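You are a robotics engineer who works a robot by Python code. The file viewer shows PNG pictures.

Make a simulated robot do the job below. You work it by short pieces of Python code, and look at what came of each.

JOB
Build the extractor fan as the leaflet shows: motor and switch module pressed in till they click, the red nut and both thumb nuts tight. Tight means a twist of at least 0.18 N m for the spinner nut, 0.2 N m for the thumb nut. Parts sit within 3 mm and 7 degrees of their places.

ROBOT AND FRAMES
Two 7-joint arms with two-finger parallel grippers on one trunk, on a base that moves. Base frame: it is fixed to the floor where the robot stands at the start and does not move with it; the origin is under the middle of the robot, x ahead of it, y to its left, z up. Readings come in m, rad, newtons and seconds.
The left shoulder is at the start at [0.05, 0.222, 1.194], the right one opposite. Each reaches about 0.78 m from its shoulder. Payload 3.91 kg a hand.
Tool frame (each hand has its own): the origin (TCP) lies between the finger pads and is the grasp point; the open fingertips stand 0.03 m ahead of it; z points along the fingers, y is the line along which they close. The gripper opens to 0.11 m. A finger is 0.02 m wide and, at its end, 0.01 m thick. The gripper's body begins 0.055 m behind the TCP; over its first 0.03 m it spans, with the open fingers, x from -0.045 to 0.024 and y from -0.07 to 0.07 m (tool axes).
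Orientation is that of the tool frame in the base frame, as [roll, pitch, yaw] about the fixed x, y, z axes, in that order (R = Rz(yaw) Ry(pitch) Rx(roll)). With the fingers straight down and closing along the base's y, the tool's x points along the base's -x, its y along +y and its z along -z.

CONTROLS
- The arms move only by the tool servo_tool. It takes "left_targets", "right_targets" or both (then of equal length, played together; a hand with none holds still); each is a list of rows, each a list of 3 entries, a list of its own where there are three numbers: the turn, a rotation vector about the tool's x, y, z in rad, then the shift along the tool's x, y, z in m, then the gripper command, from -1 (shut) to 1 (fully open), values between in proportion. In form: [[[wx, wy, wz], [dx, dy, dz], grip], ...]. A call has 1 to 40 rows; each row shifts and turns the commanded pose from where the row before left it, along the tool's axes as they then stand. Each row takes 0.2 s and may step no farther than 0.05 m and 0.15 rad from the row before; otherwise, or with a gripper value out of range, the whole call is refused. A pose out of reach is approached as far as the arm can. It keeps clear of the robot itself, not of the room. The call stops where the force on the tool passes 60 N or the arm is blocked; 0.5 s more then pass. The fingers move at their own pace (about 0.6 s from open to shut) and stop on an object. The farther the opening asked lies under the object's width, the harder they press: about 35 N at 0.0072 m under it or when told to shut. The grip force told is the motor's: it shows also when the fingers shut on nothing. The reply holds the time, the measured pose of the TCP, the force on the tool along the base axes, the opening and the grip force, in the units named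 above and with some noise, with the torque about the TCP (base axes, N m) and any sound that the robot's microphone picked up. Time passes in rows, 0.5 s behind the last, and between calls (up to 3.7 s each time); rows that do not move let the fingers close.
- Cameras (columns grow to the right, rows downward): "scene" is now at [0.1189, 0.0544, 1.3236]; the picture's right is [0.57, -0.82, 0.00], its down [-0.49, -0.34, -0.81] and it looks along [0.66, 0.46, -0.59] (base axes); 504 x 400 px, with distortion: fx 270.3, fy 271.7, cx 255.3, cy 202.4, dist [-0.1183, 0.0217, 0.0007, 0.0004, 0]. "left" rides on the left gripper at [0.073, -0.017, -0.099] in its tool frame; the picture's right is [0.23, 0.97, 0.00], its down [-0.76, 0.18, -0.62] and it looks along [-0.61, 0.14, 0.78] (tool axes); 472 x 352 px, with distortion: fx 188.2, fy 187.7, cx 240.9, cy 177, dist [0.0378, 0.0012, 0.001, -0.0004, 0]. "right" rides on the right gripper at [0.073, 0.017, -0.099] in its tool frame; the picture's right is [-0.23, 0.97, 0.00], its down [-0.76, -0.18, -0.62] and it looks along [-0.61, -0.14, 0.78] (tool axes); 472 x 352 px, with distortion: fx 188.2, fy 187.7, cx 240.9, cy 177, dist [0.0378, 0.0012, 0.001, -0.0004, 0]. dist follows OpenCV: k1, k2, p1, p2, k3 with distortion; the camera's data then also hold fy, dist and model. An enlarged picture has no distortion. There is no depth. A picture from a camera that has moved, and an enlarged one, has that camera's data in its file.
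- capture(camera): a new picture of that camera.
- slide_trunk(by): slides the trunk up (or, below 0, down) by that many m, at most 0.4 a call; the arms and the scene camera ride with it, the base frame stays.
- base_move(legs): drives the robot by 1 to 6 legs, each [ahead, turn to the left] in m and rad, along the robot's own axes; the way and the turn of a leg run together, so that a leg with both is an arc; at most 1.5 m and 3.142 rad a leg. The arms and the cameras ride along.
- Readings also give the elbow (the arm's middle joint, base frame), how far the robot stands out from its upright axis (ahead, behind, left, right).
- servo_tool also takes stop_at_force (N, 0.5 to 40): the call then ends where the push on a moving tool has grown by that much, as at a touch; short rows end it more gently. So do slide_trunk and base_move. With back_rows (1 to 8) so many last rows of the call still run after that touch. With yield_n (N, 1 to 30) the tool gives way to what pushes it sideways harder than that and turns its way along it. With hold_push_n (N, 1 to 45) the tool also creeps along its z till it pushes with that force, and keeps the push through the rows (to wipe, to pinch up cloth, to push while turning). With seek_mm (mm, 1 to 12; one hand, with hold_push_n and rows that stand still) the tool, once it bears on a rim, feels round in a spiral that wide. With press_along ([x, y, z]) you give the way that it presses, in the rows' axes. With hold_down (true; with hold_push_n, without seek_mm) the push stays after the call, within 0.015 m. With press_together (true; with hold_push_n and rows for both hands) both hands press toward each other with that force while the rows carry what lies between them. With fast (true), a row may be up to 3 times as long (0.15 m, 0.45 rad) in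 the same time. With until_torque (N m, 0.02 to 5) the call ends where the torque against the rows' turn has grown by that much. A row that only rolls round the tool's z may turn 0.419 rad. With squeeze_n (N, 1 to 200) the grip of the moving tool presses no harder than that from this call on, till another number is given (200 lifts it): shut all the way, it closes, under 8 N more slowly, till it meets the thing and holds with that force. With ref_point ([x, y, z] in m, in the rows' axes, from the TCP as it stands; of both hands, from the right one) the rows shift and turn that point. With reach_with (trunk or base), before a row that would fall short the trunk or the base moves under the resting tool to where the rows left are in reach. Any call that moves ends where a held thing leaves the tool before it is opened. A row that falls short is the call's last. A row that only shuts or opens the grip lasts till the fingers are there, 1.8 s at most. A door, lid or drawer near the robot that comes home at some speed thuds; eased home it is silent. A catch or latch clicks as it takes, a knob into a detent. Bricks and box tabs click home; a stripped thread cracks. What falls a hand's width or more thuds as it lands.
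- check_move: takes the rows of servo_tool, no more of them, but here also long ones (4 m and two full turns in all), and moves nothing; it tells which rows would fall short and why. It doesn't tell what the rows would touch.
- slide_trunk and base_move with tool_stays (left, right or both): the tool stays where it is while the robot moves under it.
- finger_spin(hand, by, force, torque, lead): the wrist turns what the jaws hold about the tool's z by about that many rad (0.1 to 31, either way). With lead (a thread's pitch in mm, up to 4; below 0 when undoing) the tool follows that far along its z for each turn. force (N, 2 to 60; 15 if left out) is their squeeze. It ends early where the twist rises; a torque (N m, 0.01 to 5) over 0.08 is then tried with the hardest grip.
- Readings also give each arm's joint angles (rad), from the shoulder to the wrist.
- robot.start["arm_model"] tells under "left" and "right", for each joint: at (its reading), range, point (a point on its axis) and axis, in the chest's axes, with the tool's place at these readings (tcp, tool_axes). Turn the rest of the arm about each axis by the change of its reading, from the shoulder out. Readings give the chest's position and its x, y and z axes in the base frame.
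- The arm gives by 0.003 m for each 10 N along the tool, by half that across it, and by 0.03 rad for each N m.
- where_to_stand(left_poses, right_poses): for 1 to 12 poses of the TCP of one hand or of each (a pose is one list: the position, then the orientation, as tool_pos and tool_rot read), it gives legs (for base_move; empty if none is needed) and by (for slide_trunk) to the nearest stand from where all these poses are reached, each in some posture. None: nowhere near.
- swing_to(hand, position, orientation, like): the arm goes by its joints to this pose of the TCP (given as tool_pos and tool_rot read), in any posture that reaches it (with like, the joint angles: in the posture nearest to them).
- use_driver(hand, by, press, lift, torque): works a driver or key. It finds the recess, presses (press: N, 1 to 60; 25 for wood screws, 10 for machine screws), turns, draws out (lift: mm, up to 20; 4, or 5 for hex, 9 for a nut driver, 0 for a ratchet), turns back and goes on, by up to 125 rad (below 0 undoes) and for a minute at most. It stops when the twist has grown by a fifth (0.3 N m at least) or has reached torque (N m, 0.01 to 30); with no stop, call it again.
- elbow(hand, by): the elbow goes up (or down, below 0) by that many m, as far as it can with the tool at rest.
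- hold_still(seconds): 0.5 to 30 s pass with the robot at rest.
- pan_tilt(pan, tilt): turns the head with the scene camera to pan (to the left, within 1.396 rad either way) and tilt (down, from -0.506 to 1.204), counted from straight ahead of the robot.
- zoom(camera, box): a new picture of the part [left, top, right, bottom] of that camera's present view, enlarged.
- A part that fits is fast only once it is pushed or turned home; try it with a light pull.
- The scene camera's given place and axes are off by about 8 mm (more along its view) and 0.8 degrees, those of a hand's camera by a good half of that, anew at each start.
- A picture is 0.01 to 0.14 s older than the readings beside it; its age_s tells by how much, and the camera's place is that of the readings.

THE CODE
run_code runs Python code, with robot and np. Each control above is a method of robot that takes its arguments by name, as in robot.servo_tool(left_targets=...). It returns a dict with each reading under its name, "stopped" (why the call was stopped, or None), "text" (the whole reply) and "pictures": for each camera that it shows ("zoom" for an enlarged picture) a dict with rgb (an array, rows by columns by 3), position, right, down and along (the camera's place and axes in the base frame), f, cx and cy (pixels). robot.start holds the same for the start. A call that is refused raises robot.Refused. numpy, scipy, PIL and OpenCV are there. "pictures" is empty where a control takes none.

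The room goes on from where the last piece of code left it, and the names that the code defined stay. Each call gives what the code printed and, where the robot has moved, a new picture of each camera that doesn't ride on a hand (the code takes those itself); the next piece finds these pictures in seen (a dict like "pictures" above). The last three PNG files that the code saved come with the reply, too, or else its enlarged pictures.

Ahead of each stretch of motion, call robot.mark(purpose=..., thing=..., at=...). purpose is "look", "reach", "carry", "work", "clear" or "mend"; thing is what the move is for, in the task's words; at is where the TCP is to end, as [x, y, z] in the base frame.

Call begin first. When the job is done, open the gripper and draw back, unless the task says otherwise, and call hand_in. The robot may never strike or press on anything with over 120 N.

Request:
begin()

```text
The code runs in /workdir/runs/start0.
time: 0.0
left_tool_pos: [0.3452, 0.4653, 1.1935]
left_tool_rot: [-3.142, -0.001, -3.141]
left_wrist_force: [0.6, 0.3, -0.2]
left_moment: [0.05, 0.01, 0.0]
left_opening: 0.11
left_gripper_force: 0.1
left_joint angles: [0.049, 1.995, 0.192, 1.656, 2.023, -1.758, 0.161]
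left_elbow: [0.0609, 0.4914, 1.3192]
right_tool_pos: [0.3988, 0.0653, 1.2097]
right_tool_rot: [-3.141, -0.001, 3.141]
right_wrist_force: [0.0, -0.1, 0.1]
right_moment: [-0.03, 0.0, -0.03]
right_opening: 0.1103
right_gripper_force: 0.1
right_joint angles: [2.176, 0.0, -1.674, 1.265, -0.963, 1.662, -1.88]
right_elbow: [0.295, -0.2041, 1.3587]
trunk travel left (down, up): [-0.436, 0.046]
robot x, y, heading: [-0.0005, -0.0001, 0.002]
stands out: [0.443, 0.293, 0.555, 0.293]
chest position: [-0.0004, 0.0003, 1.1946]
chest axes: [[1.0, 0.0, 0.0], [0.0, 1.0, 0.0], [0.0, 0.0, 1.0]]
head pan, tilt: [0.604, 0.632]
at 0 s; pictures: scene
```

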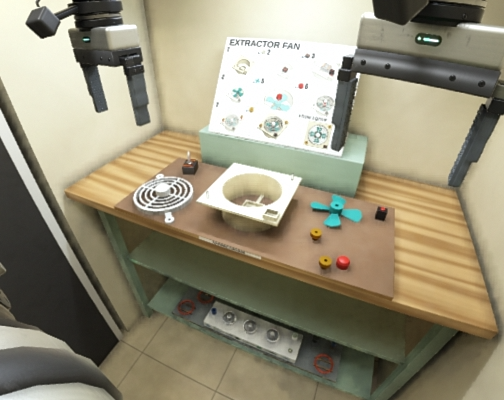

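```python
from PIL import Image
print(robot.start.keys())
for k,v in robot.start.items():
    if k!='pictures': print(k, v)
print({k:v for k,v in robot.start['pictures']['scene'].items() if k!='rgb'})
def sv(p,name,scale=1):
    im=Image.fromarray(p['rgb'])
    if scale!=1: im=im.resize((int(im.width*scale),int(im.height*scale)),Image.LANCZOS)
    im.save(name)
z1=robot.zoom(camera='scene',box=[205,25,365,160])
print(z1.keys()); print({k:v for k,v in z1['pictures']['zoom'].items() if k!='rgb'}, z1['pictures']['zoom']['rgb'].shape)
sv(z1['pictures']['zoom'],'a.png',2)
```

```text
dict_keys(['stopped', 'text', 'time', 'left_tool_pos', 'left_tool_rot', 'left_wrist_force', 'left_moment', 'left_opening', 'left_gripper_force', 'left_joint angles', 'left_elbow', 'right_tool_pos', 'right_tool_rot', 'right_wrist_force', 'right_moment', 'right_opening', 'right_gripper_force', 'right_joint angles', 'right_elbow', 'trunk travel left (down, up)', 'robot x, y, heading', 'stands out', 'chest position', 'chest axes', 'head pan, tilt', 'pictures', 'arm_model'])
stopped None
text time: 0.0
left_tool_pos: [0.3452, 0.4653, 1.1935]
left_tool_rot: [-3.142, -0.001, -3.141]
left_wrist_force: [0.6, 0.3, -0.2]
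left_moment: [0.05, 0.01, 0.0]
left_opening: 0.11
left_gripper_force: 0.1
left_joint angles: [0.049, 1.995, 0.192, 1.656, 2.023, -1.758, 0.161]
left_elbow: [0.0609, 0.4914, 1.3192]
right_tool_pos: [0.3988, 0.0653, 1.2097]
right_tool_rot: [-3.141, -0.001, 3.141]
right_wrist_force: [0.0, -0.1, 0.1]
right_moment: [-0.03, 0.0, -0.03]
right_opening: 0.1103
right_gripper_force: 0.1
right_joint angles: [2.176, 0.0, -1.674, 1.265, -0.963, 1.662, -1.88]
right_elbow: [0.295, -0.2041, 1.3587]
trunk travel left (down, up): [-0.436, 0.046]
robot x, y, heading: [-0.0005, -0.0001, 0.002]
stands out: [0.443, 0.293, 0.555, 0.293]
chest position: [-0.0004, 0.0003, 1.1946]
chest axes: [[1.0, 0.0, 0.0], [0.0, 1.0, 0.0], [0.0, 0.0, 1.0]]
head pan, tilt: [0.604, 0.632]
time 0.0
left_tool_pos [0.3452, 0.4653, 1.1935]
left_tool_rot [-3.142, -0.001, -3.141]
left_wrist_force [0.6, 0.3, -0.2]
left_moment [0.05, 0.01, 0.0]
left_opening 0.11
left_gripper_force 0.1
left_joint angles [0.049, 1.995, 0.192, 1.656, 2.023, -1.758, 0.161]
left_elbow [0.0609, 0.4914, 1.3192]
right_tool_pos [0.3988, 0.0653, 1.2097]
right_tool_rot [-3.141, -0.001, 3.141]
right_wrist_force [0.0, -0.1, 0.1]
right_moment [-0.03, 0.0, -0.03]
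right_opening 0.1103
right_gripper_force 0.1
right_joint angles [2.176, 0.0, -1.674, 1.265, -0.963, 1.662, -1.88]
right_elbow [0.295, -0.2041, 1.3587]
trunk travel left (down, up) [-0.436, 0.046]
robot x, y, heading [-0.0005, -0.0001, 0.002]
stands out [0.443, 0.293, 0.555, 0.293]
chest position [-0.0004, 0.0003, 1.1946]
chest axes [[1.0, 0.0, 0.0], [0.0, 1.0, 0.0], [0.0, 0.0, 1.0]]
head pan, tilt [0.604, 0.632]
arm_model {'left': {'at': [0.048, 1.99491, 0.19268, 1.65649, 2.02214, -1.75737, 0.15987], 'range': [[-1.15192, 2.96706], [-0.40143, 2.56563], [-2.56563, 2.56563], [0.03491, 2.51327], [-2.86234, 2.86234], [-2.00713, 2.00713], [-3.00197, 3.00197]], 'point': [[0.05, 0.1578, 0.0], [0.05, 0.2222, 0.0], [0.0482, 0.3036, 0.0367], [0.0636, 0.4919, 0.1267], [0.1542, 0.4955, 0.1524], [0.3442, 0.4649, 0.1887], [0.3442, 0.4649, 0.1337]], 'axis': [[0.0, -1.0, 0.0], [0.9988, 0.0, 0.048], [0.0198, -0.9114, -0.411], [0.2342, 0.4039, -0.8843], [-0.9701, 0.1565, -0.1855], [-0.1593, -0.9872, 0.0001], [0.0001, 0.0001, 1.0]], 'slides': [False, False, False, False, False, False, False], 'tcp': [0.3442, 0.4648, -0.0013], 'tool_axes': [[-1.0, 0.0, 0.0001], [0.0, 1.0, -0.0001], [-0.0001, -0.0001, -1.0]]}, 'right': {'at': [2.17677, -0.00017, -1.67307, 1.26554, -0.96307, 1.66155, -1.87902], 'range': [[-1.15192, 2.96706], [-0.40143, 2.56563], [-2.56563, 2.56563], [0.03491, 2.51327], [-2.86234, 2.86234], [-2.00713, 2.00713], [-3.00197, 3.00197]], 'point': [[0.05, -0.1578, 0.0], [0.05, -0.2222, 0.0], [0.1234, -0.2222, 0.0509], [0.2958, -0.2023, 0.1678], [0.339, -0.1208, 0.1876], [0.3982, 0.065, 0.2054], [0.3982, 0.065, 0.1504]], 'axis': [[0.0, -1.0, 0.0], [0.5696, 0.0, -0.8219], [0.8219, 0.0002, 0.5696], [-0.5666, 0.102, 0.8176], [0.3023, 0.9489, 0.0911], [-0.9528, 0.3035, 0.0001], [0.0001, 0.0005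, -1.0]], 'slides': [False, False, False, False, False, False, False], 'tcp': [0.3982, 0.0651, 0.0154], 'tool_axes': [[-1.0, 0.0001, -0.0001], [0.0001, 1.0, 0.0005], [0.0001, 0.0005, -1.0]]}}
{'position': array([0.1189, 0.0544, 1.3236]), 'right': array([ 0.5677, -0.8233,  0.    ]), 'down': array([-0.4866, -0.3355, -0.8066]), 'along': array([ 0.6641,  0.4579, -0.591 ]), 'f': 270.3, 'cx': 255.3, 'cy': 202.4, 'fy': 271.7, 'dist': array([-0.1183,  0.0217,  0.0007,  0.0004,  0.    ]), 'model': 'radial', 'age_s': 0.039}
dict_keys(['stopped', 'text', '2.68 times; it has an f, cx and cy of its own', 'pictures'])
{'position': array([0.1189, 0.0544, 1.3236]), 'right': array([ 0.5677, -0.8233,  0.    ]), 'down': array([-0.4866, -0.3355, -0.8066]), 'along': array([ 0.6641,  0.4579, -0.591 ]), 'f': 723.1, 'cx': 165.3, 'cy': 508.8, 'age_s': 0.039} (396, 504, 3)
at 0 s; pictures: a.png
```

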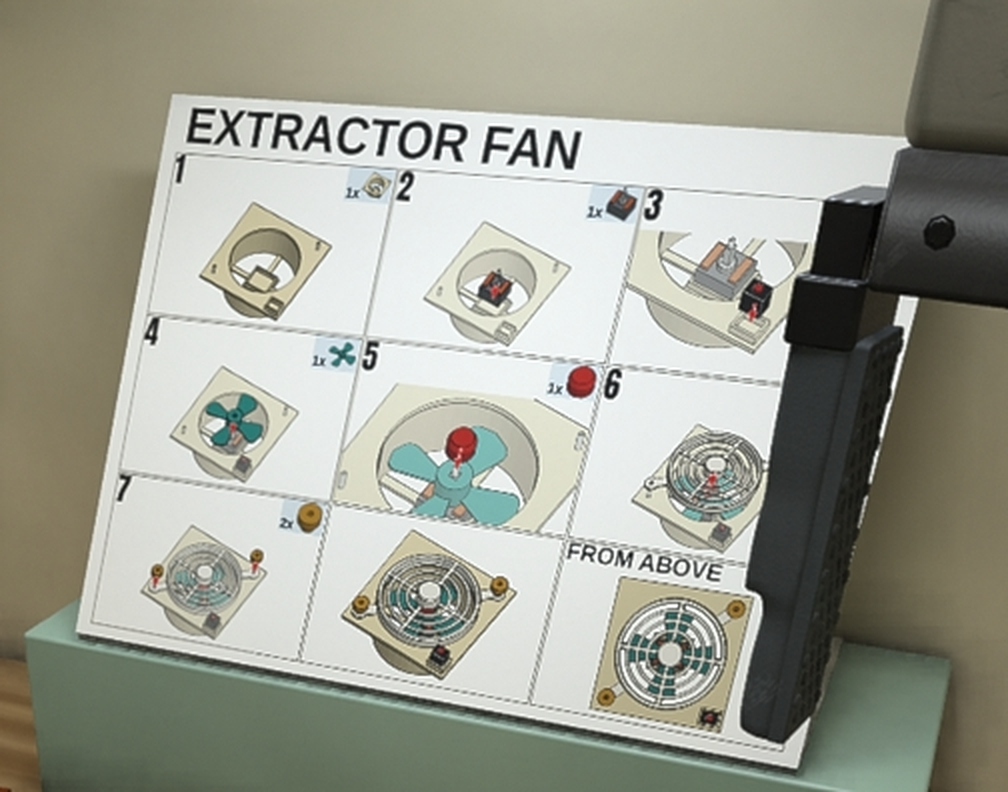

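```python
def zm(box,name,cam='scene',scale=2):
    r=robot.zoom(camera=cam,box=box)
    p=r['pictures']['zoom']; sv(p,name,scale); return p
zm([220,45,290,100],'a.png')
zm([272,48,342,103],'b.png')
zm([215,80,300,140],'c.png')
```

```text
at 0 s; pictures: a.png, b.png, c.png
```

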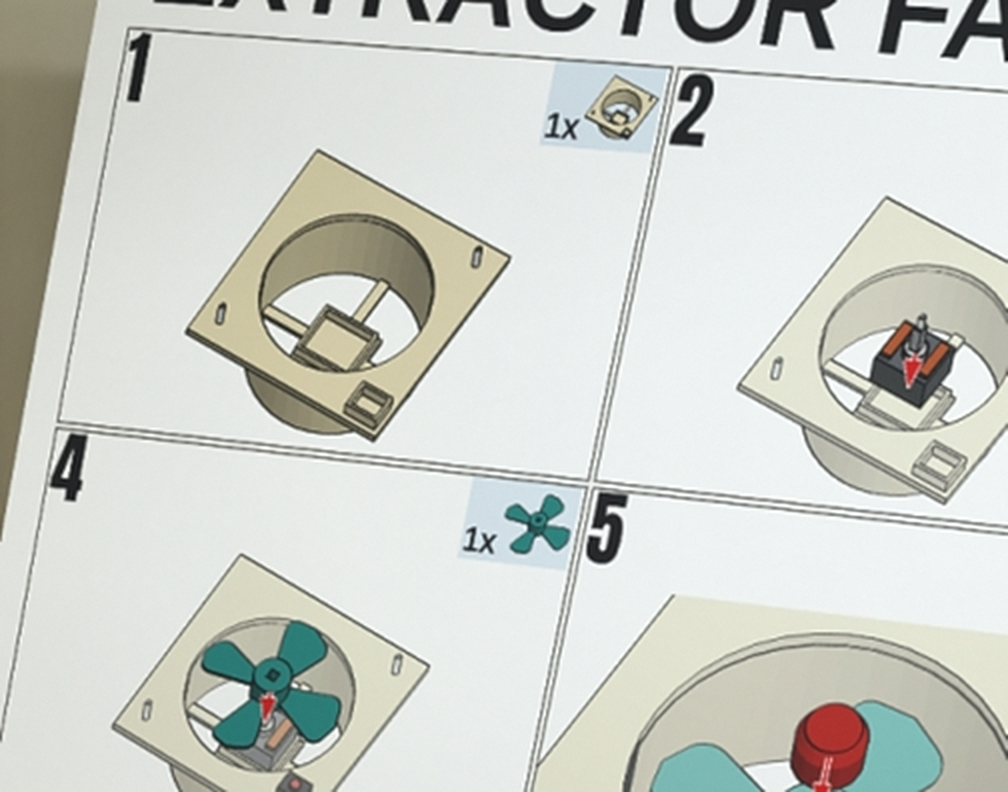

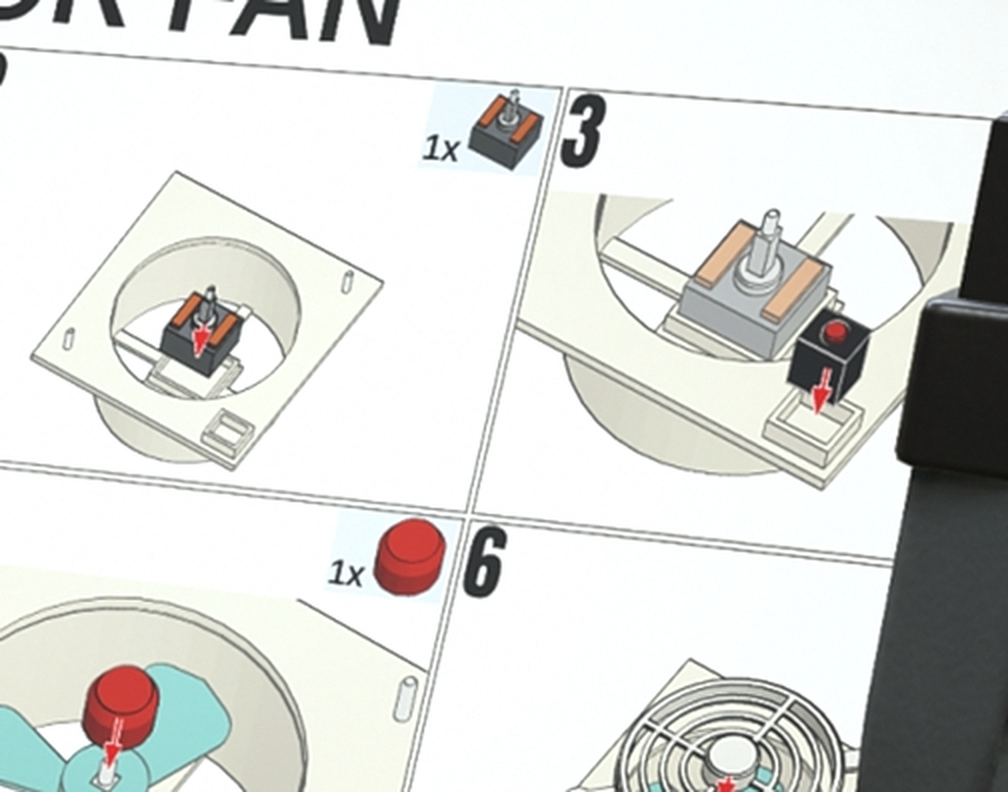

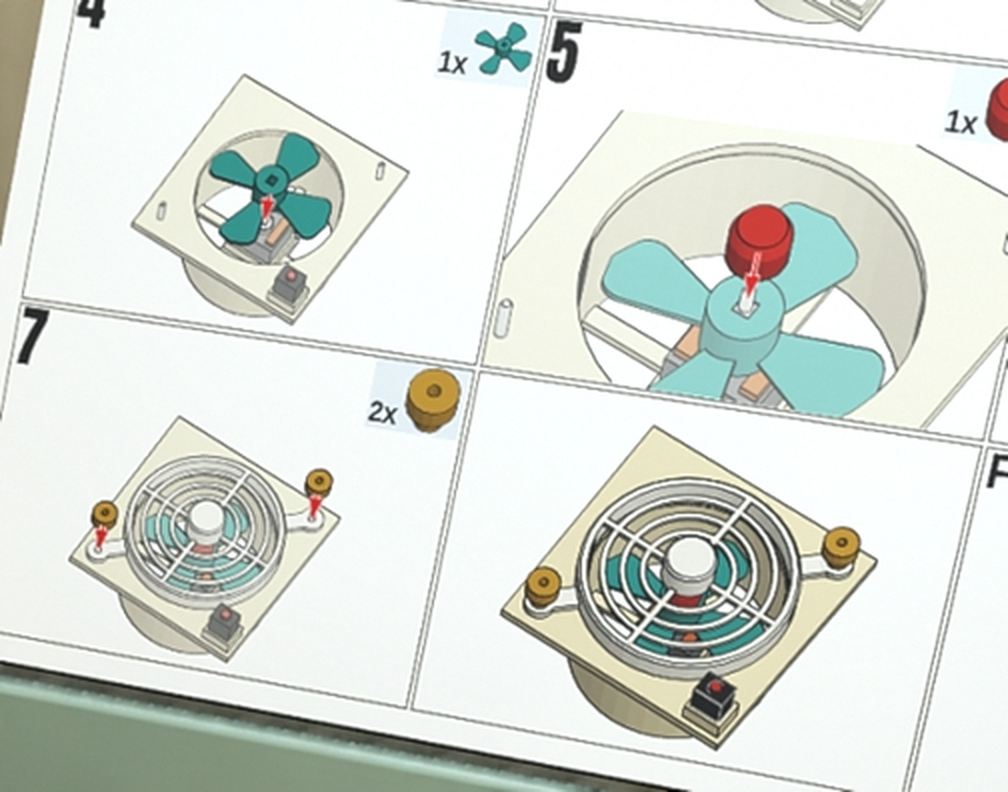

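```python
zm([265,90,345,155],'a.png')
pH=zm([190,155,310,240],'b.png')
pL=zm([120,140,220,230],'c.png')
```

```text
at 0 s; pictures: a.png, b.png, c.png
```

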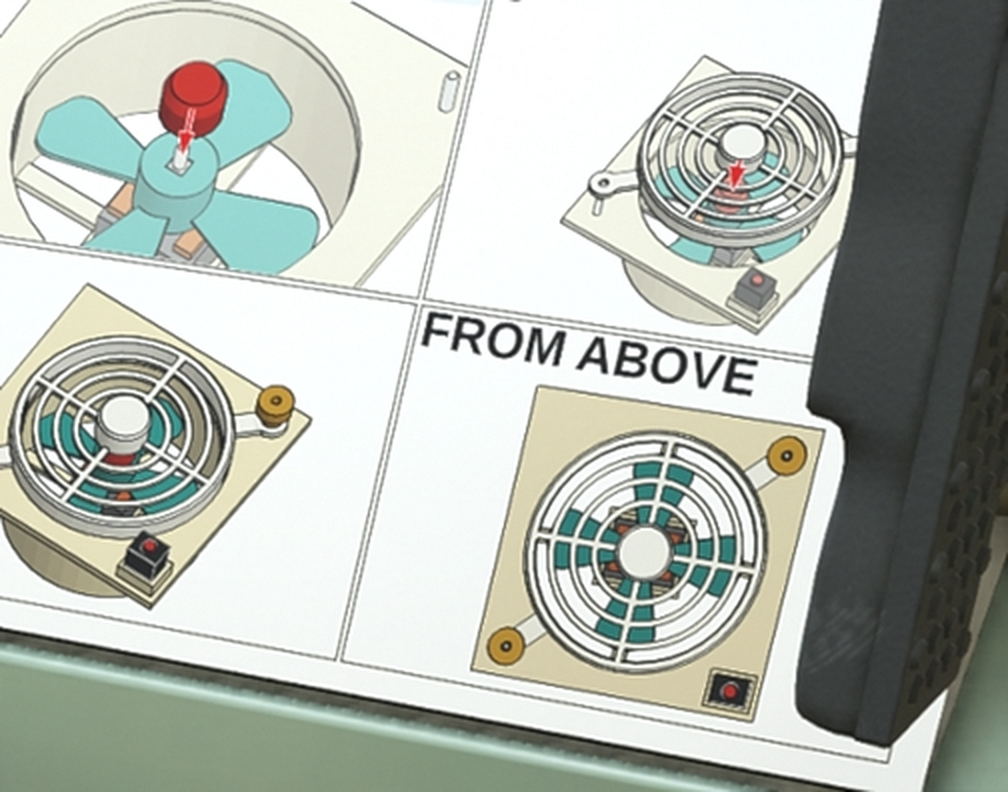

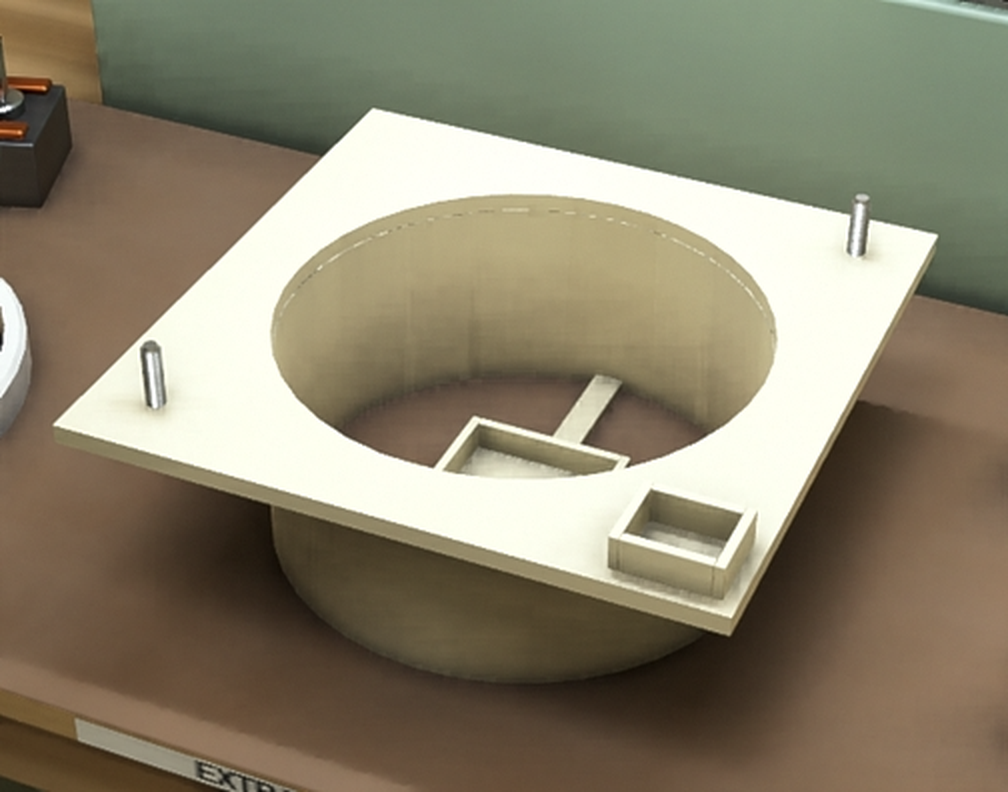

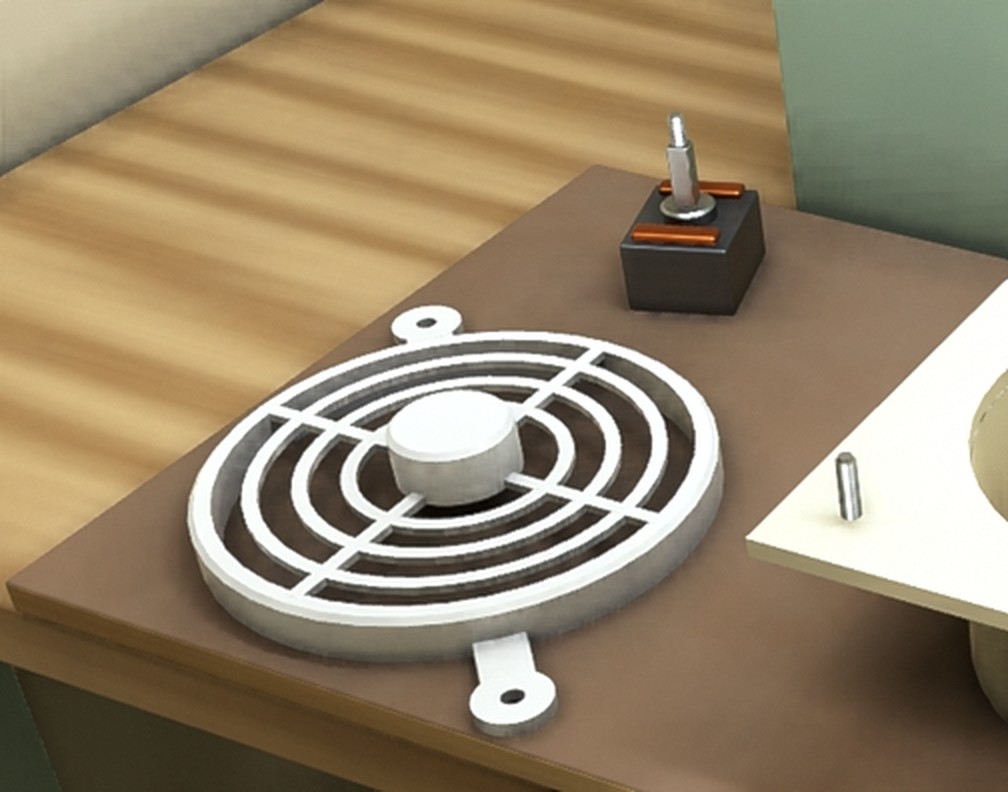

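```python
pR=zm([295,185,405,280],'a.png')
cl=robot.capture(camera='left')['pictures']['left']; cr=robot.capture(camera='right')['pictures']['right']
sv(cl,'b.png',2); sv(cr,'c.png',2)
for p in (pH,pL,pR,cl,cr): print({k:v for k,v in p.items() if k!='rgb'})
```

```text
{'position': array([0.1189, 0.0544, 1.3236]), 'right': array([ 0.5677, -0.8233,  0.    ]), 'down': array([-0.4866, -0.3355, -0.8066]), 'along': array([ 0.6641,  0.4579, -0.591 ]), 'f': 1123.9, 'cx': 274.4, 'cy': 218.3, 'age_s': 0.039}
{'position': array([0.1189, 0.0544, 1.3236]), 'right': array([ 0.5677, -0.8233,  0.    ]), 'down': array([-0.4866, -0.3355, -0.8066]), 'along': array([ 0.6641,  0.4579, -0.591 ]), 'f': 1151.5, 'cx': 626.9, 'cy': 274.9, 'age_s': 0.039}
{'position': array([0.1189, 0.0544, 1.3236]), 'right': array([ 0.5677, -0.8233,  0.    ]), 'down': array([-0.4866, -0.3355, -0.8066]), 'along': array([ 0.6641,  0.4579, -0.591 ]), 'f': 1081.8, 'cx': -141.7, 'cy': 72.1, 'age_s': 0.039}
{'position': array([0.2705, 0.4489, 1.2913]), 'right': array([-2.287e-01,  9.734e-01,  1.000e-04]), 'down': array([0.7629, 0.1792, 0.6212]), 'along': array([ 0.6047,  0.1422, -0.7836]), 'f': 188.2, 'cx': 240.9, 'cy': 177.0, 'fy': 187.7, 'dist': array([ 0.0378,  0.0012,  0.001 , -0.0004,  0.    ]), 'model': 'radial', 'age_s': 0.022}
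{'position': array([0.325 , 0.0818, 1.3094]), 'right': array([0.2279, 0.9737, 0.0012]), 'down': array([ 0.7619, -0.1791,  0.6225]), 'along': array([ 0.6062, -0.1409, -0.7827]), 'f': 188.2, 'cx': 240.9, 'cy': 177.0, 'fy': 187.7, 'dist': array([ 0.0378,  0.0012,  0.001 , -0.0004,  0.    ]), 'model': 'radial', 'age_s': 0.032}
at 0 s; pictures: a.png, b.png, c.png
```

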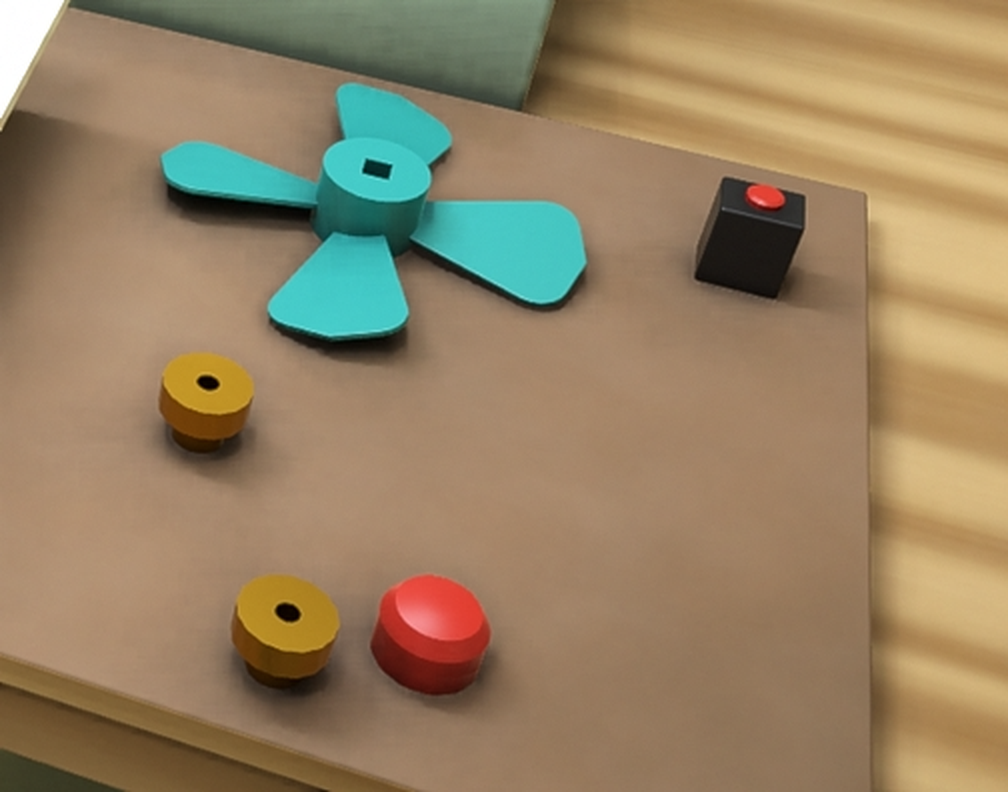

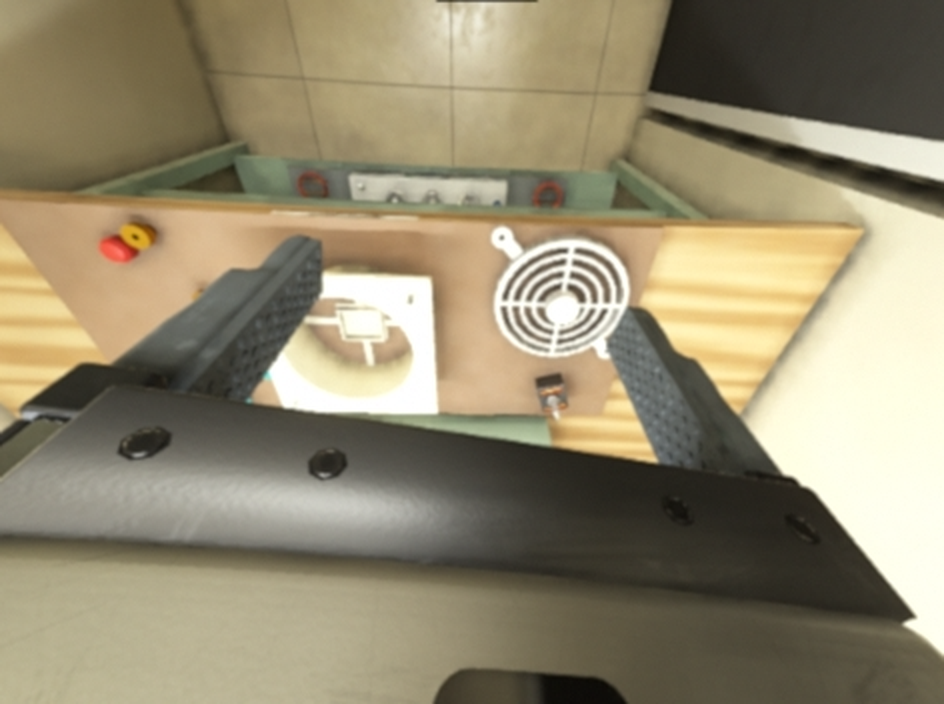

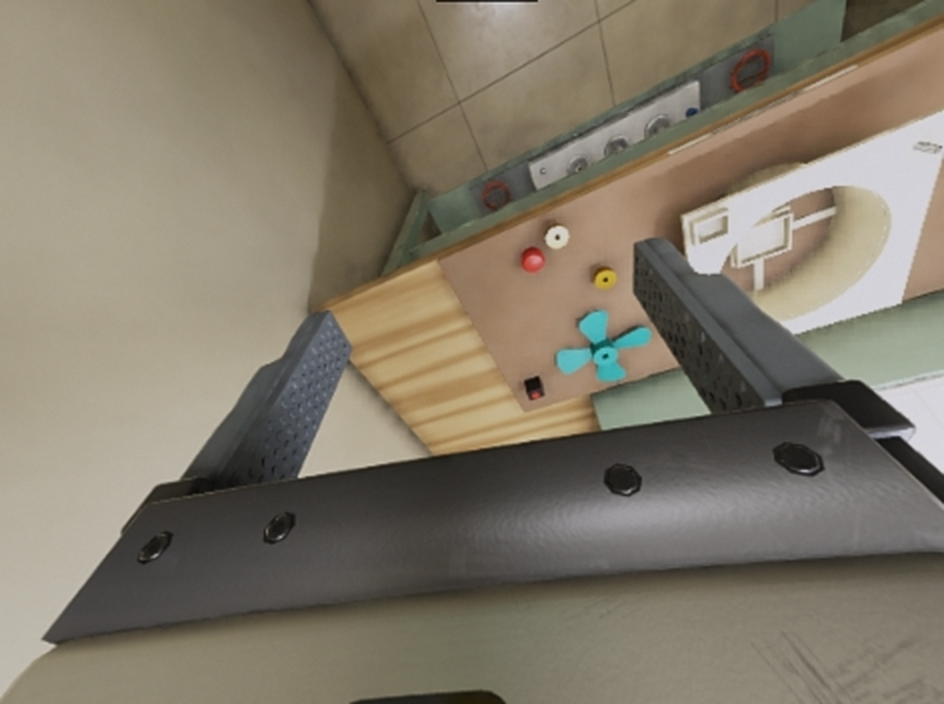

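```python
lH=zm([125,120,230,215],'a.png','left')
lG=zm([235,105,330,215],'b.png','left')
rH=zm([330,50,471,180],'c.png','right')
for p in (lH,lG,rH): print({k:v for k,v in p.items() if k!='rgb'},p['rgb'].shape)
```

```text
{'position': array([0.2705, 0.4489, 1.2913]), 'right': array([-2.287e-01,  9.734e-01,  1.000e-04]), 'down': array([0.7629, 0.1792, 0.6212]), 'along': array([ 0.6047,  0.1422, -0.7836]), 'f': 694.8, 'cx': 466.8, 'cy': 210.3, 'age_s': 0.022} (351, 472, 3)
{'position': array([0.2705, 0.4489, 1.2913]), 'right': array([-2.287e-01,  9.734e-01,  1.000e-04]), 'down': array([0.7629, 0.1792, 0.6212]), 'along': array([ 0.6047,  0.1422, -0.7836]), 'f': 600.8, 'cx': 104.2, 'cy': 229.3, 'age_s': 0.022} (351, 472, 3)
{'position': array([0.325 , 0.0818, 1.3094]), 'right': array([0.2279, 0.9737, 0.0012]), 'down': array([ 0.7619, -0.1791,  0.6225]), 'along': array([ 0.6062, -0.1409, -0.7827]), 'f': 517.8, 'cx': -165.5, 'cy': 342.5, 'age_s': 0.032} (351, 472, 3)
at 0 s; pictures: a.png, b.png, c.png
```

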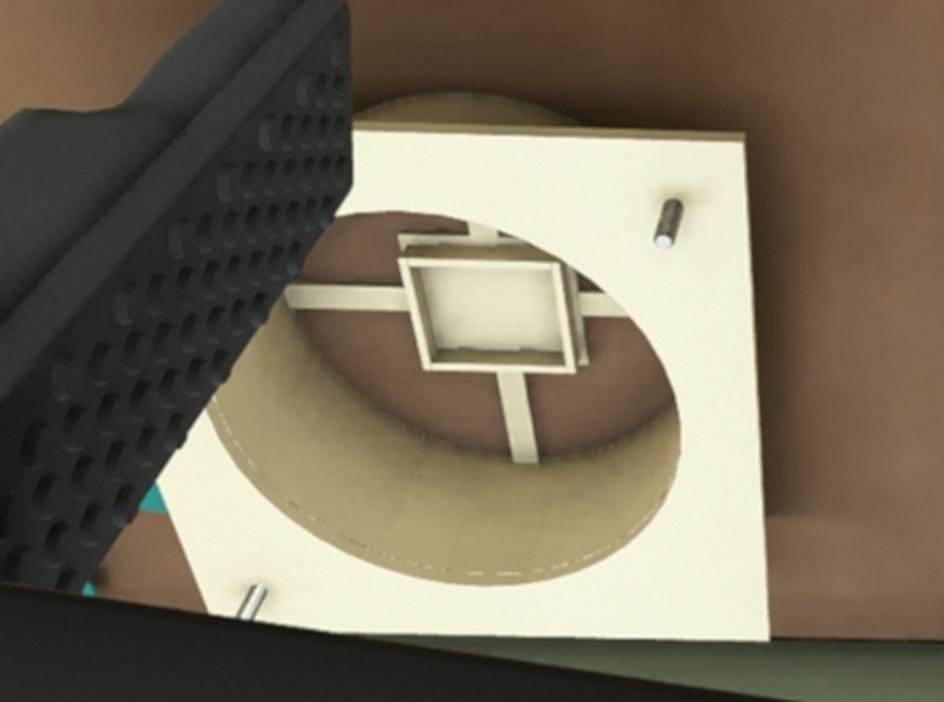

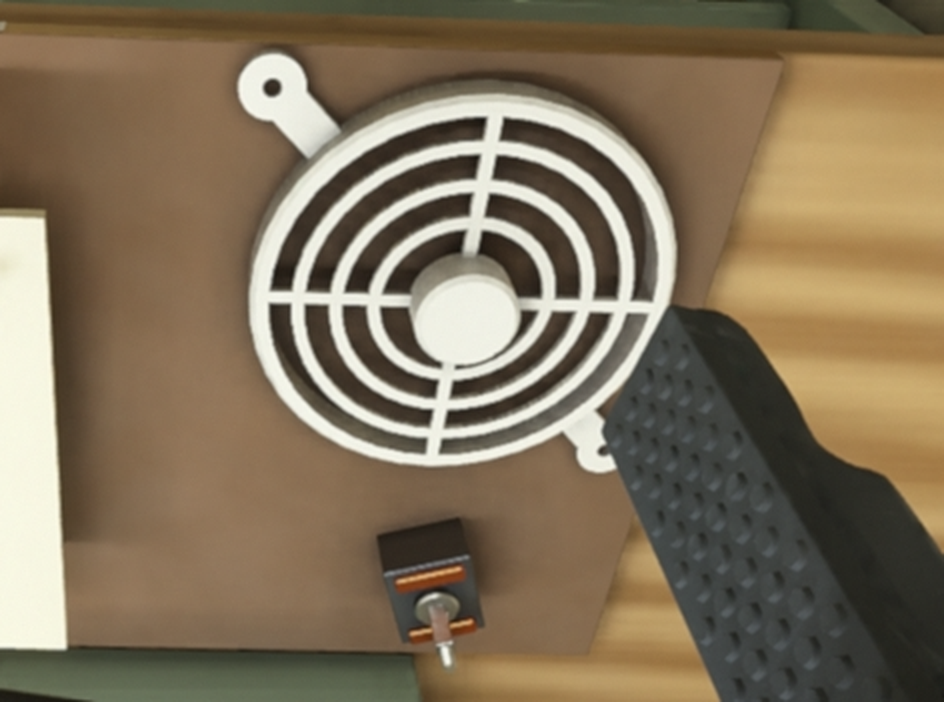

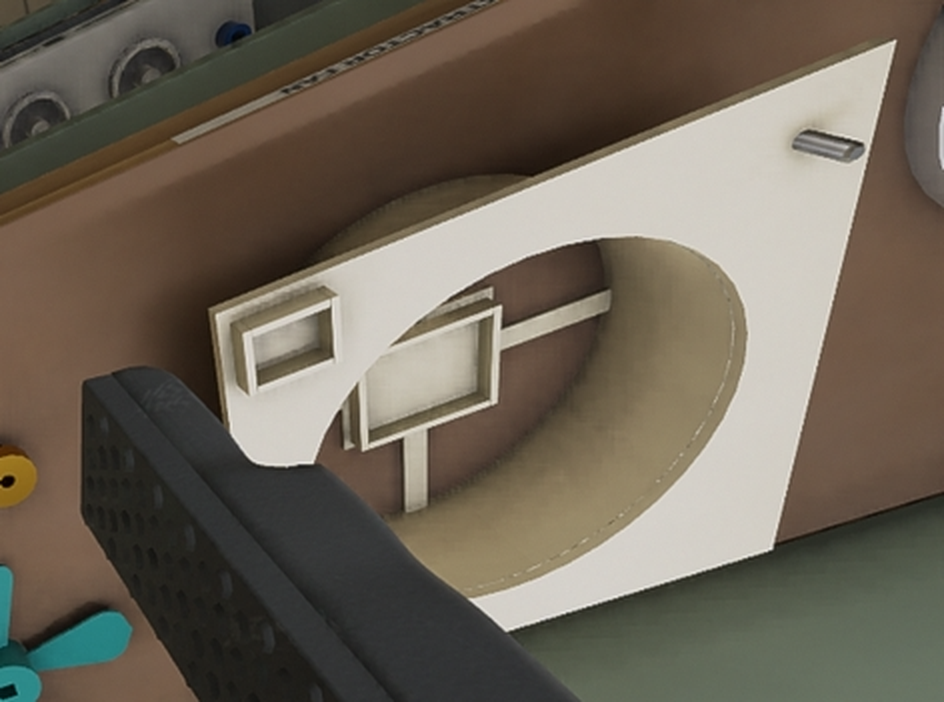

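```python
rR=zm([240,105,335,210],'a.png','right')
pM=zm([170,145,212,180],'b.png')
lM=zm([255,178,300,215],'c.png','left')
for p in (rR,pM,lM): print({k:v for k,v in p.items() if k!='rgb'},p['rgb'].shape)
```

```text
{'position': array([0.325 , 0.0818, 1.3094]), 'right': array([0.2279, 0.9737, 0.0012]), 'down': array([ 0.7619, -0.1791,  0.6225]), 'along': array([ 0.6062, -0.1409, -0.7827]), 'f': 629.4, 'cx': 81.5, 'cy': 240.2, 'age_s': 0.032} (351, 472, 3)
{'position': array([0.1189, 0.0544, 1.3236]), 'right': array([ 0.5677, -0.8233,  0.    ]), 'down': array([-0.4866, -0.3355, -0.8066]), 'along': array([ 0.6641,  0.4579, -0.591 ]), 'f': 2986.0, 'cx': 972.1, 'cy': 642.8, 'age_s': 0.039} (396, 504, 3)
{'position': array([0.2705, 0.4489, 1.2913]), 'right': array([-2.287e-01,  9.734e-01,  1.000e-04]), 'down': array([0.7629, 0.1792, 0.6212]), 'along': array([ 0.6047,  0.1422, -0.7836]), 'f': 1783.2, 'cx': -109.7, 'cy': -9.7, 'age_s': 0.022} (351, 472, 3)
at 0 s; pictures: a.png, b.png, c.png
```

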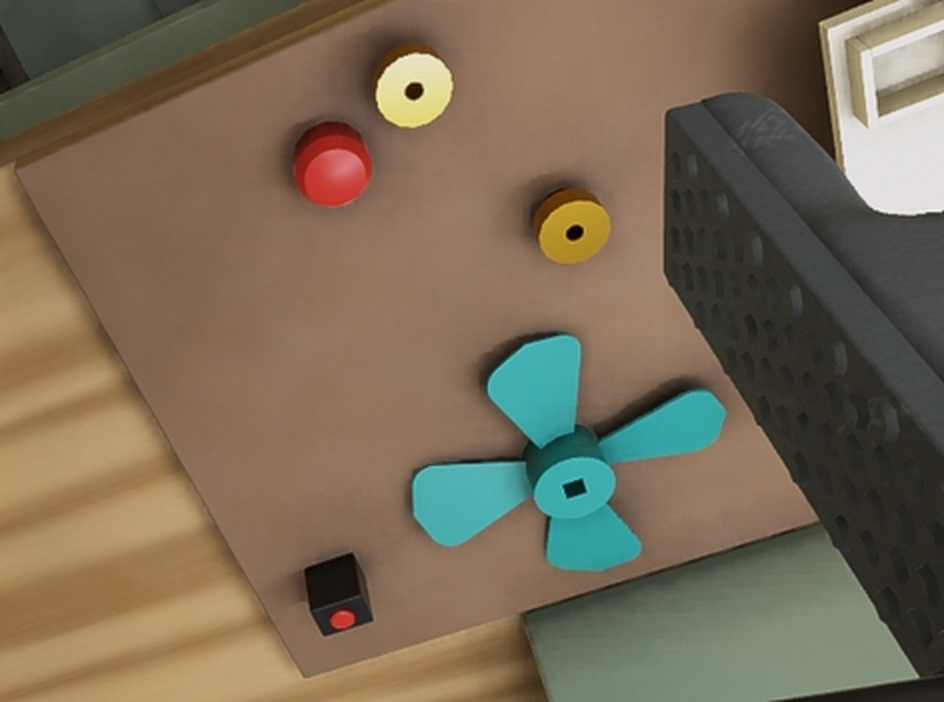

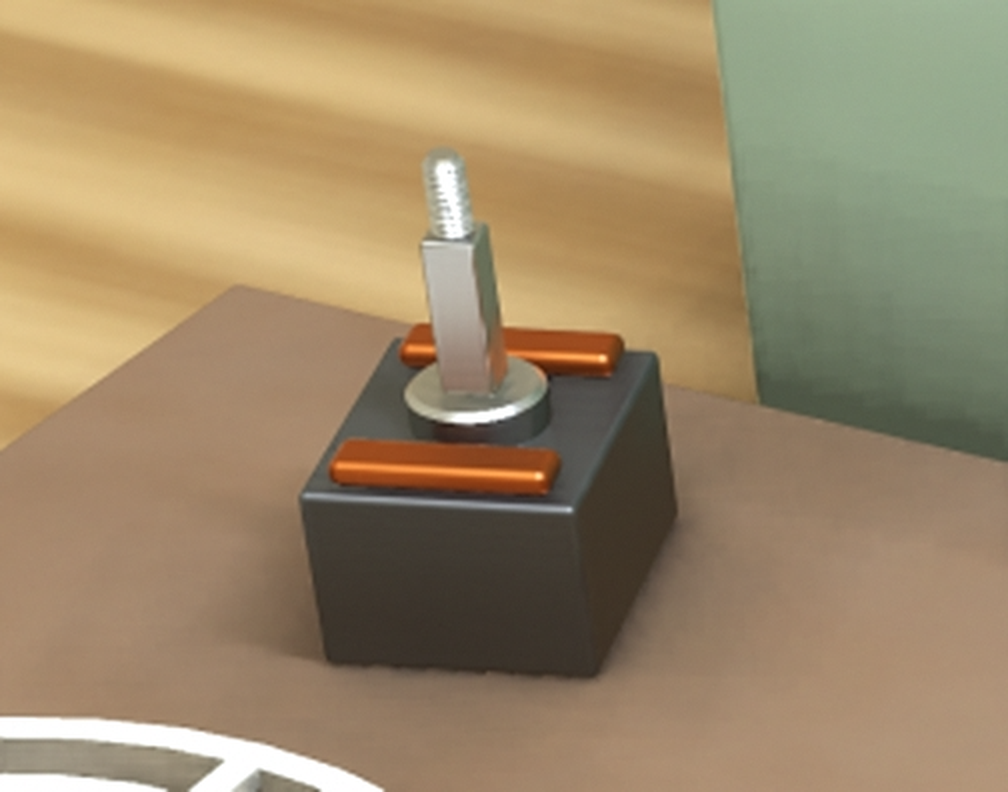

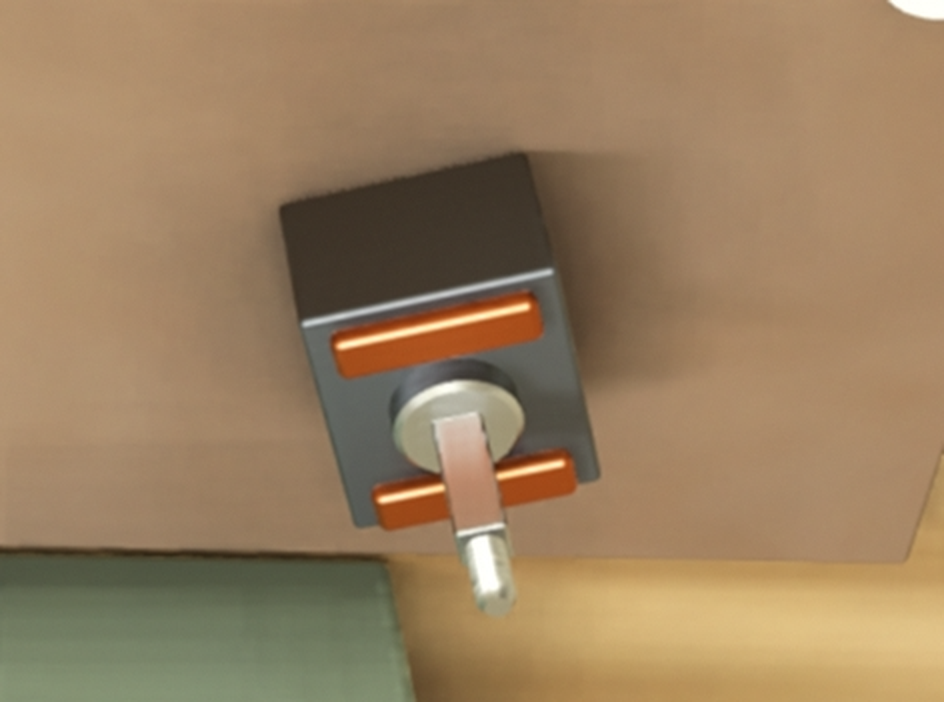

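```python
from scipy.spatial.transform import Rotation as Rot
from scipy.optimize import least_squares
np.set_printoptions(precision=4,suppress=True,linewidth=150)
def camR(p):
    M=np.array([p['right'],p['down'],p['along']]).T
    U,_,Vt=np.linalg.svd(M); return U@Vt
def ray(p,uv,s=2):
    u=(uv[0]+0.5)/s-0.5; v=(uv[1]+0.5)/s-0.5
    d=camR(p)@np.array([(u-p['cx'])/p['f'],(v-p['cy'])/p['f'],1.0]); return np.array(p['position']),d/np.linalg.norm(d)
def tri(obs):
    A=np.zeros((3,3));b=np.zeros(3);rs=[ray(p,uv) for p,uv in obs]
    for o,d in rs:
        P=np.eye(3)-np.outer(d,d);A+=P;b+=P@o
    X=np.linalg.solve(A,b)
    return X,[round(1000*np.linalg.norm(np.cross(X-o,d)),1) for o,d in rs]
def onz(p,uv,z):
    o,d=ray(p,uv); return o+d*(z-o[2])/d[2]
O={
'NL':[(pH,(54,426)),(lH,(745,141)),(rH,(896,41))],
'NR':[(pH,(733,620)),(rH,(215,314))],
'FL':[(pH,(374,108)),(lH,(770,640)),(rH,(774,548))],
'studN_tip':[(pH,(150,345)),(lH,(663,241)),(rH,(856,151))],
'studN_base':[(pH,(155,404)),(lH,(673,206)),(rH,(802,140))],
'studF_base':[(pH,(856,252)),(lH,(259,591))],
'ms_FL':[(pH,(474,417)),(lH,(576,373)),(rH,(497,403))],
'ms_FR':[(pH,(629,457)),(lH,(423,370)),(rH,(363,450))],
'ms_NL':[(lH,(562,263)),(rH,(502,305))],
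'ss_NL':[(pH,(609,535)),(rH,(338,294))],
'ss_NR':[(pH,(724,567)),(rH,(243,333))],
'ss_FR':[(pH,(757,510)),(rH,(249,393))],
'ss_FL':[(pH,(651,486)),(rH,(339,357))],
'fanhole':[(pR,(377,168)),(rR,(574,488))],
'tn1':[(pR,(208,382)),(rR,(575,232))],
'tn2':[(pR,(288,612)),(rR,(414,91))],
'red':[(pR,(434,605)),(rR,(332,175))],
'swbtn':[(pR,(765,196)),(rR,(343,620))],
'matFR':[(pR,(866,192)),(rR,(304,677))],
'matNL':[(pL,(8,583)),(lG,(782,60))],
'matFL':[(pL,(597,164)),(lG,(588,654))],
'gholeN':[(pL,(513,696)),(lG,(272,88))],
'gholeF':[(pL,(427,323)),(lG,(604,451))],
'gknob':[(pL,(452,425)),(lG,(464,319))],
'm_tip':[(pM,(443,155)),(lM,(495,600))],
'm_tNL':[(pM,(301,495)),(lM,(554,270))],
'm_tNR':[(pM,(577,510)),(lM,(302,323))],
'm_tFR':[(pM,(658,352)),(lM,(355,527))],
'm_tFL':[(pM,(394,340)),(lM,(600,479))],
'm_bNL':[(pM,(327,661)),(lM,(526,152))],
'm_bNR':[(pM,(596,676)),(lM,(279,205))],
}
P0={}
for k,o in O.items():
    X,e=tri(o);P0[k]=X;print(k,X,e)
```

```text
NL [0.449  0.438  0.9564] [np.float64(11.7), np.float64(1.4), np.float64(12.1)]
NR [0.4763 0.2381 0.9726] [np.float64(9.5), np.float64(9.5)]
FL [0.6363 0.4746 0.959 ] [np.float64(12.9), np.float64(1.6), np.float64(13.1)]
studN_tip [0.4722 0.4217 0.976 ] [np.float64(11.8), np.float64(1.4), np.float64(12.4)]
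studN_base [0.4723 0.4218 0.957 ] [np.float64(11.7), np.float64(1.1), np.float64(12.2)]
studF_base [0.6441 0.3064 0.968 ] [np.float64(2.6), np.float64(2.6)]
ms_FL [0.579  0.3918 0.9016] [np.float64(12.0), np.float64(1.5), np.float64(13.0)]
ms_FR [0.5887 0.34   0.9025] [np.float64(11.6), np.float64(1.7), np.float64(12.9)]
ms_NL [0.5436 0.3822 0.8828] [np.float64(3.2), np.float64(3.2)]
ss_NL [0.4741 0.2714 0.9833] [np.float64(10.3), np.float64(10.3)]
ss_NR [0.4796 0.2428 0.984 ] [np.float64(9.9), np.float64(9.9)]
ss_FR [0.4995 0.2456 0.9868] [np.float64(10.0), np.float64(10.0)]
ss_FL [0.4953 0.2738 0.984 ] [np.float64(9.6), np.float64(9.6)]
fanhole [0.6401 0.1721 0.9491] [np.float64(9.3), np.float64(9.3)]
tn1 [0.5429 0.1791 0.9348] [np.float64(9.3), np.float64(9.3)]
tn2 [0.4847 0.1323 0.9304] [np.float64(8.6), np.float64(8.6)]
red [0.5044 0.1038 0.9336] [np.float64(9.1), np.float64(9.1)]
swbtn [0.6748 0.0781 0.9607] [np.float64(7.3), np.float64(7.3)]
matFR [0.7244 0.0563 0.9409] [np.float64(7.1), np.float64(7.1)]
matNL [0.3574 0.6554 0.9199] [np.float64(4.2), np.float64(4.2)]
matFL [0.6229 0.704  0.9276] [np.float64(2.1), np.float64(2.1)]
gholeN [0.4078 0.5026 0.9135] [np.float64(1.0), np.float64(1.0)]
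gholeF [0.5108 0.6606 0.9296] [np.float64(0.4), np.float64(0.4)]
gknob [0.4592 0.5813 0.9457] [np.float64(0.1), np.float64(0.1)]
m_tip [0.5894 0.6167 0.9838] [np.float64(3.2), np.float64(3.2)]
m_tNL [0.563 0.622 0.946] [np.float64(1.6), np.float64(1.6)]
m_tNR [0.5839 0.5942 0.9424] [np.float64(2.2), np.float64(2.2)]
m_tFR [0.6185 0.6132 0.9447] [np.float64(2.5), np.float64(2.5)]
m_tFL [0.5983 0.6419 0.9473] [np.float64(2.0), np.float64(2.0)]
m_bNL [0.5632 0.6227 0.9212] [np.float64(1.1), np.float64(1.1)]
m_bNR [0.5831 0.5936 0.9186] [np.float64(1.5), np.float64(1.5)]
at 0 s; pictures: none, as the robot has not moved
```

```python
fS1=zm([75,70,165,135],'a.png')
fS2=zm([315,115,365,160],'b.png')
fS3=zm([435,150,485,195],'c.png')
```

```text
at 0 s; pictures: a.png, b.png, c.png
```

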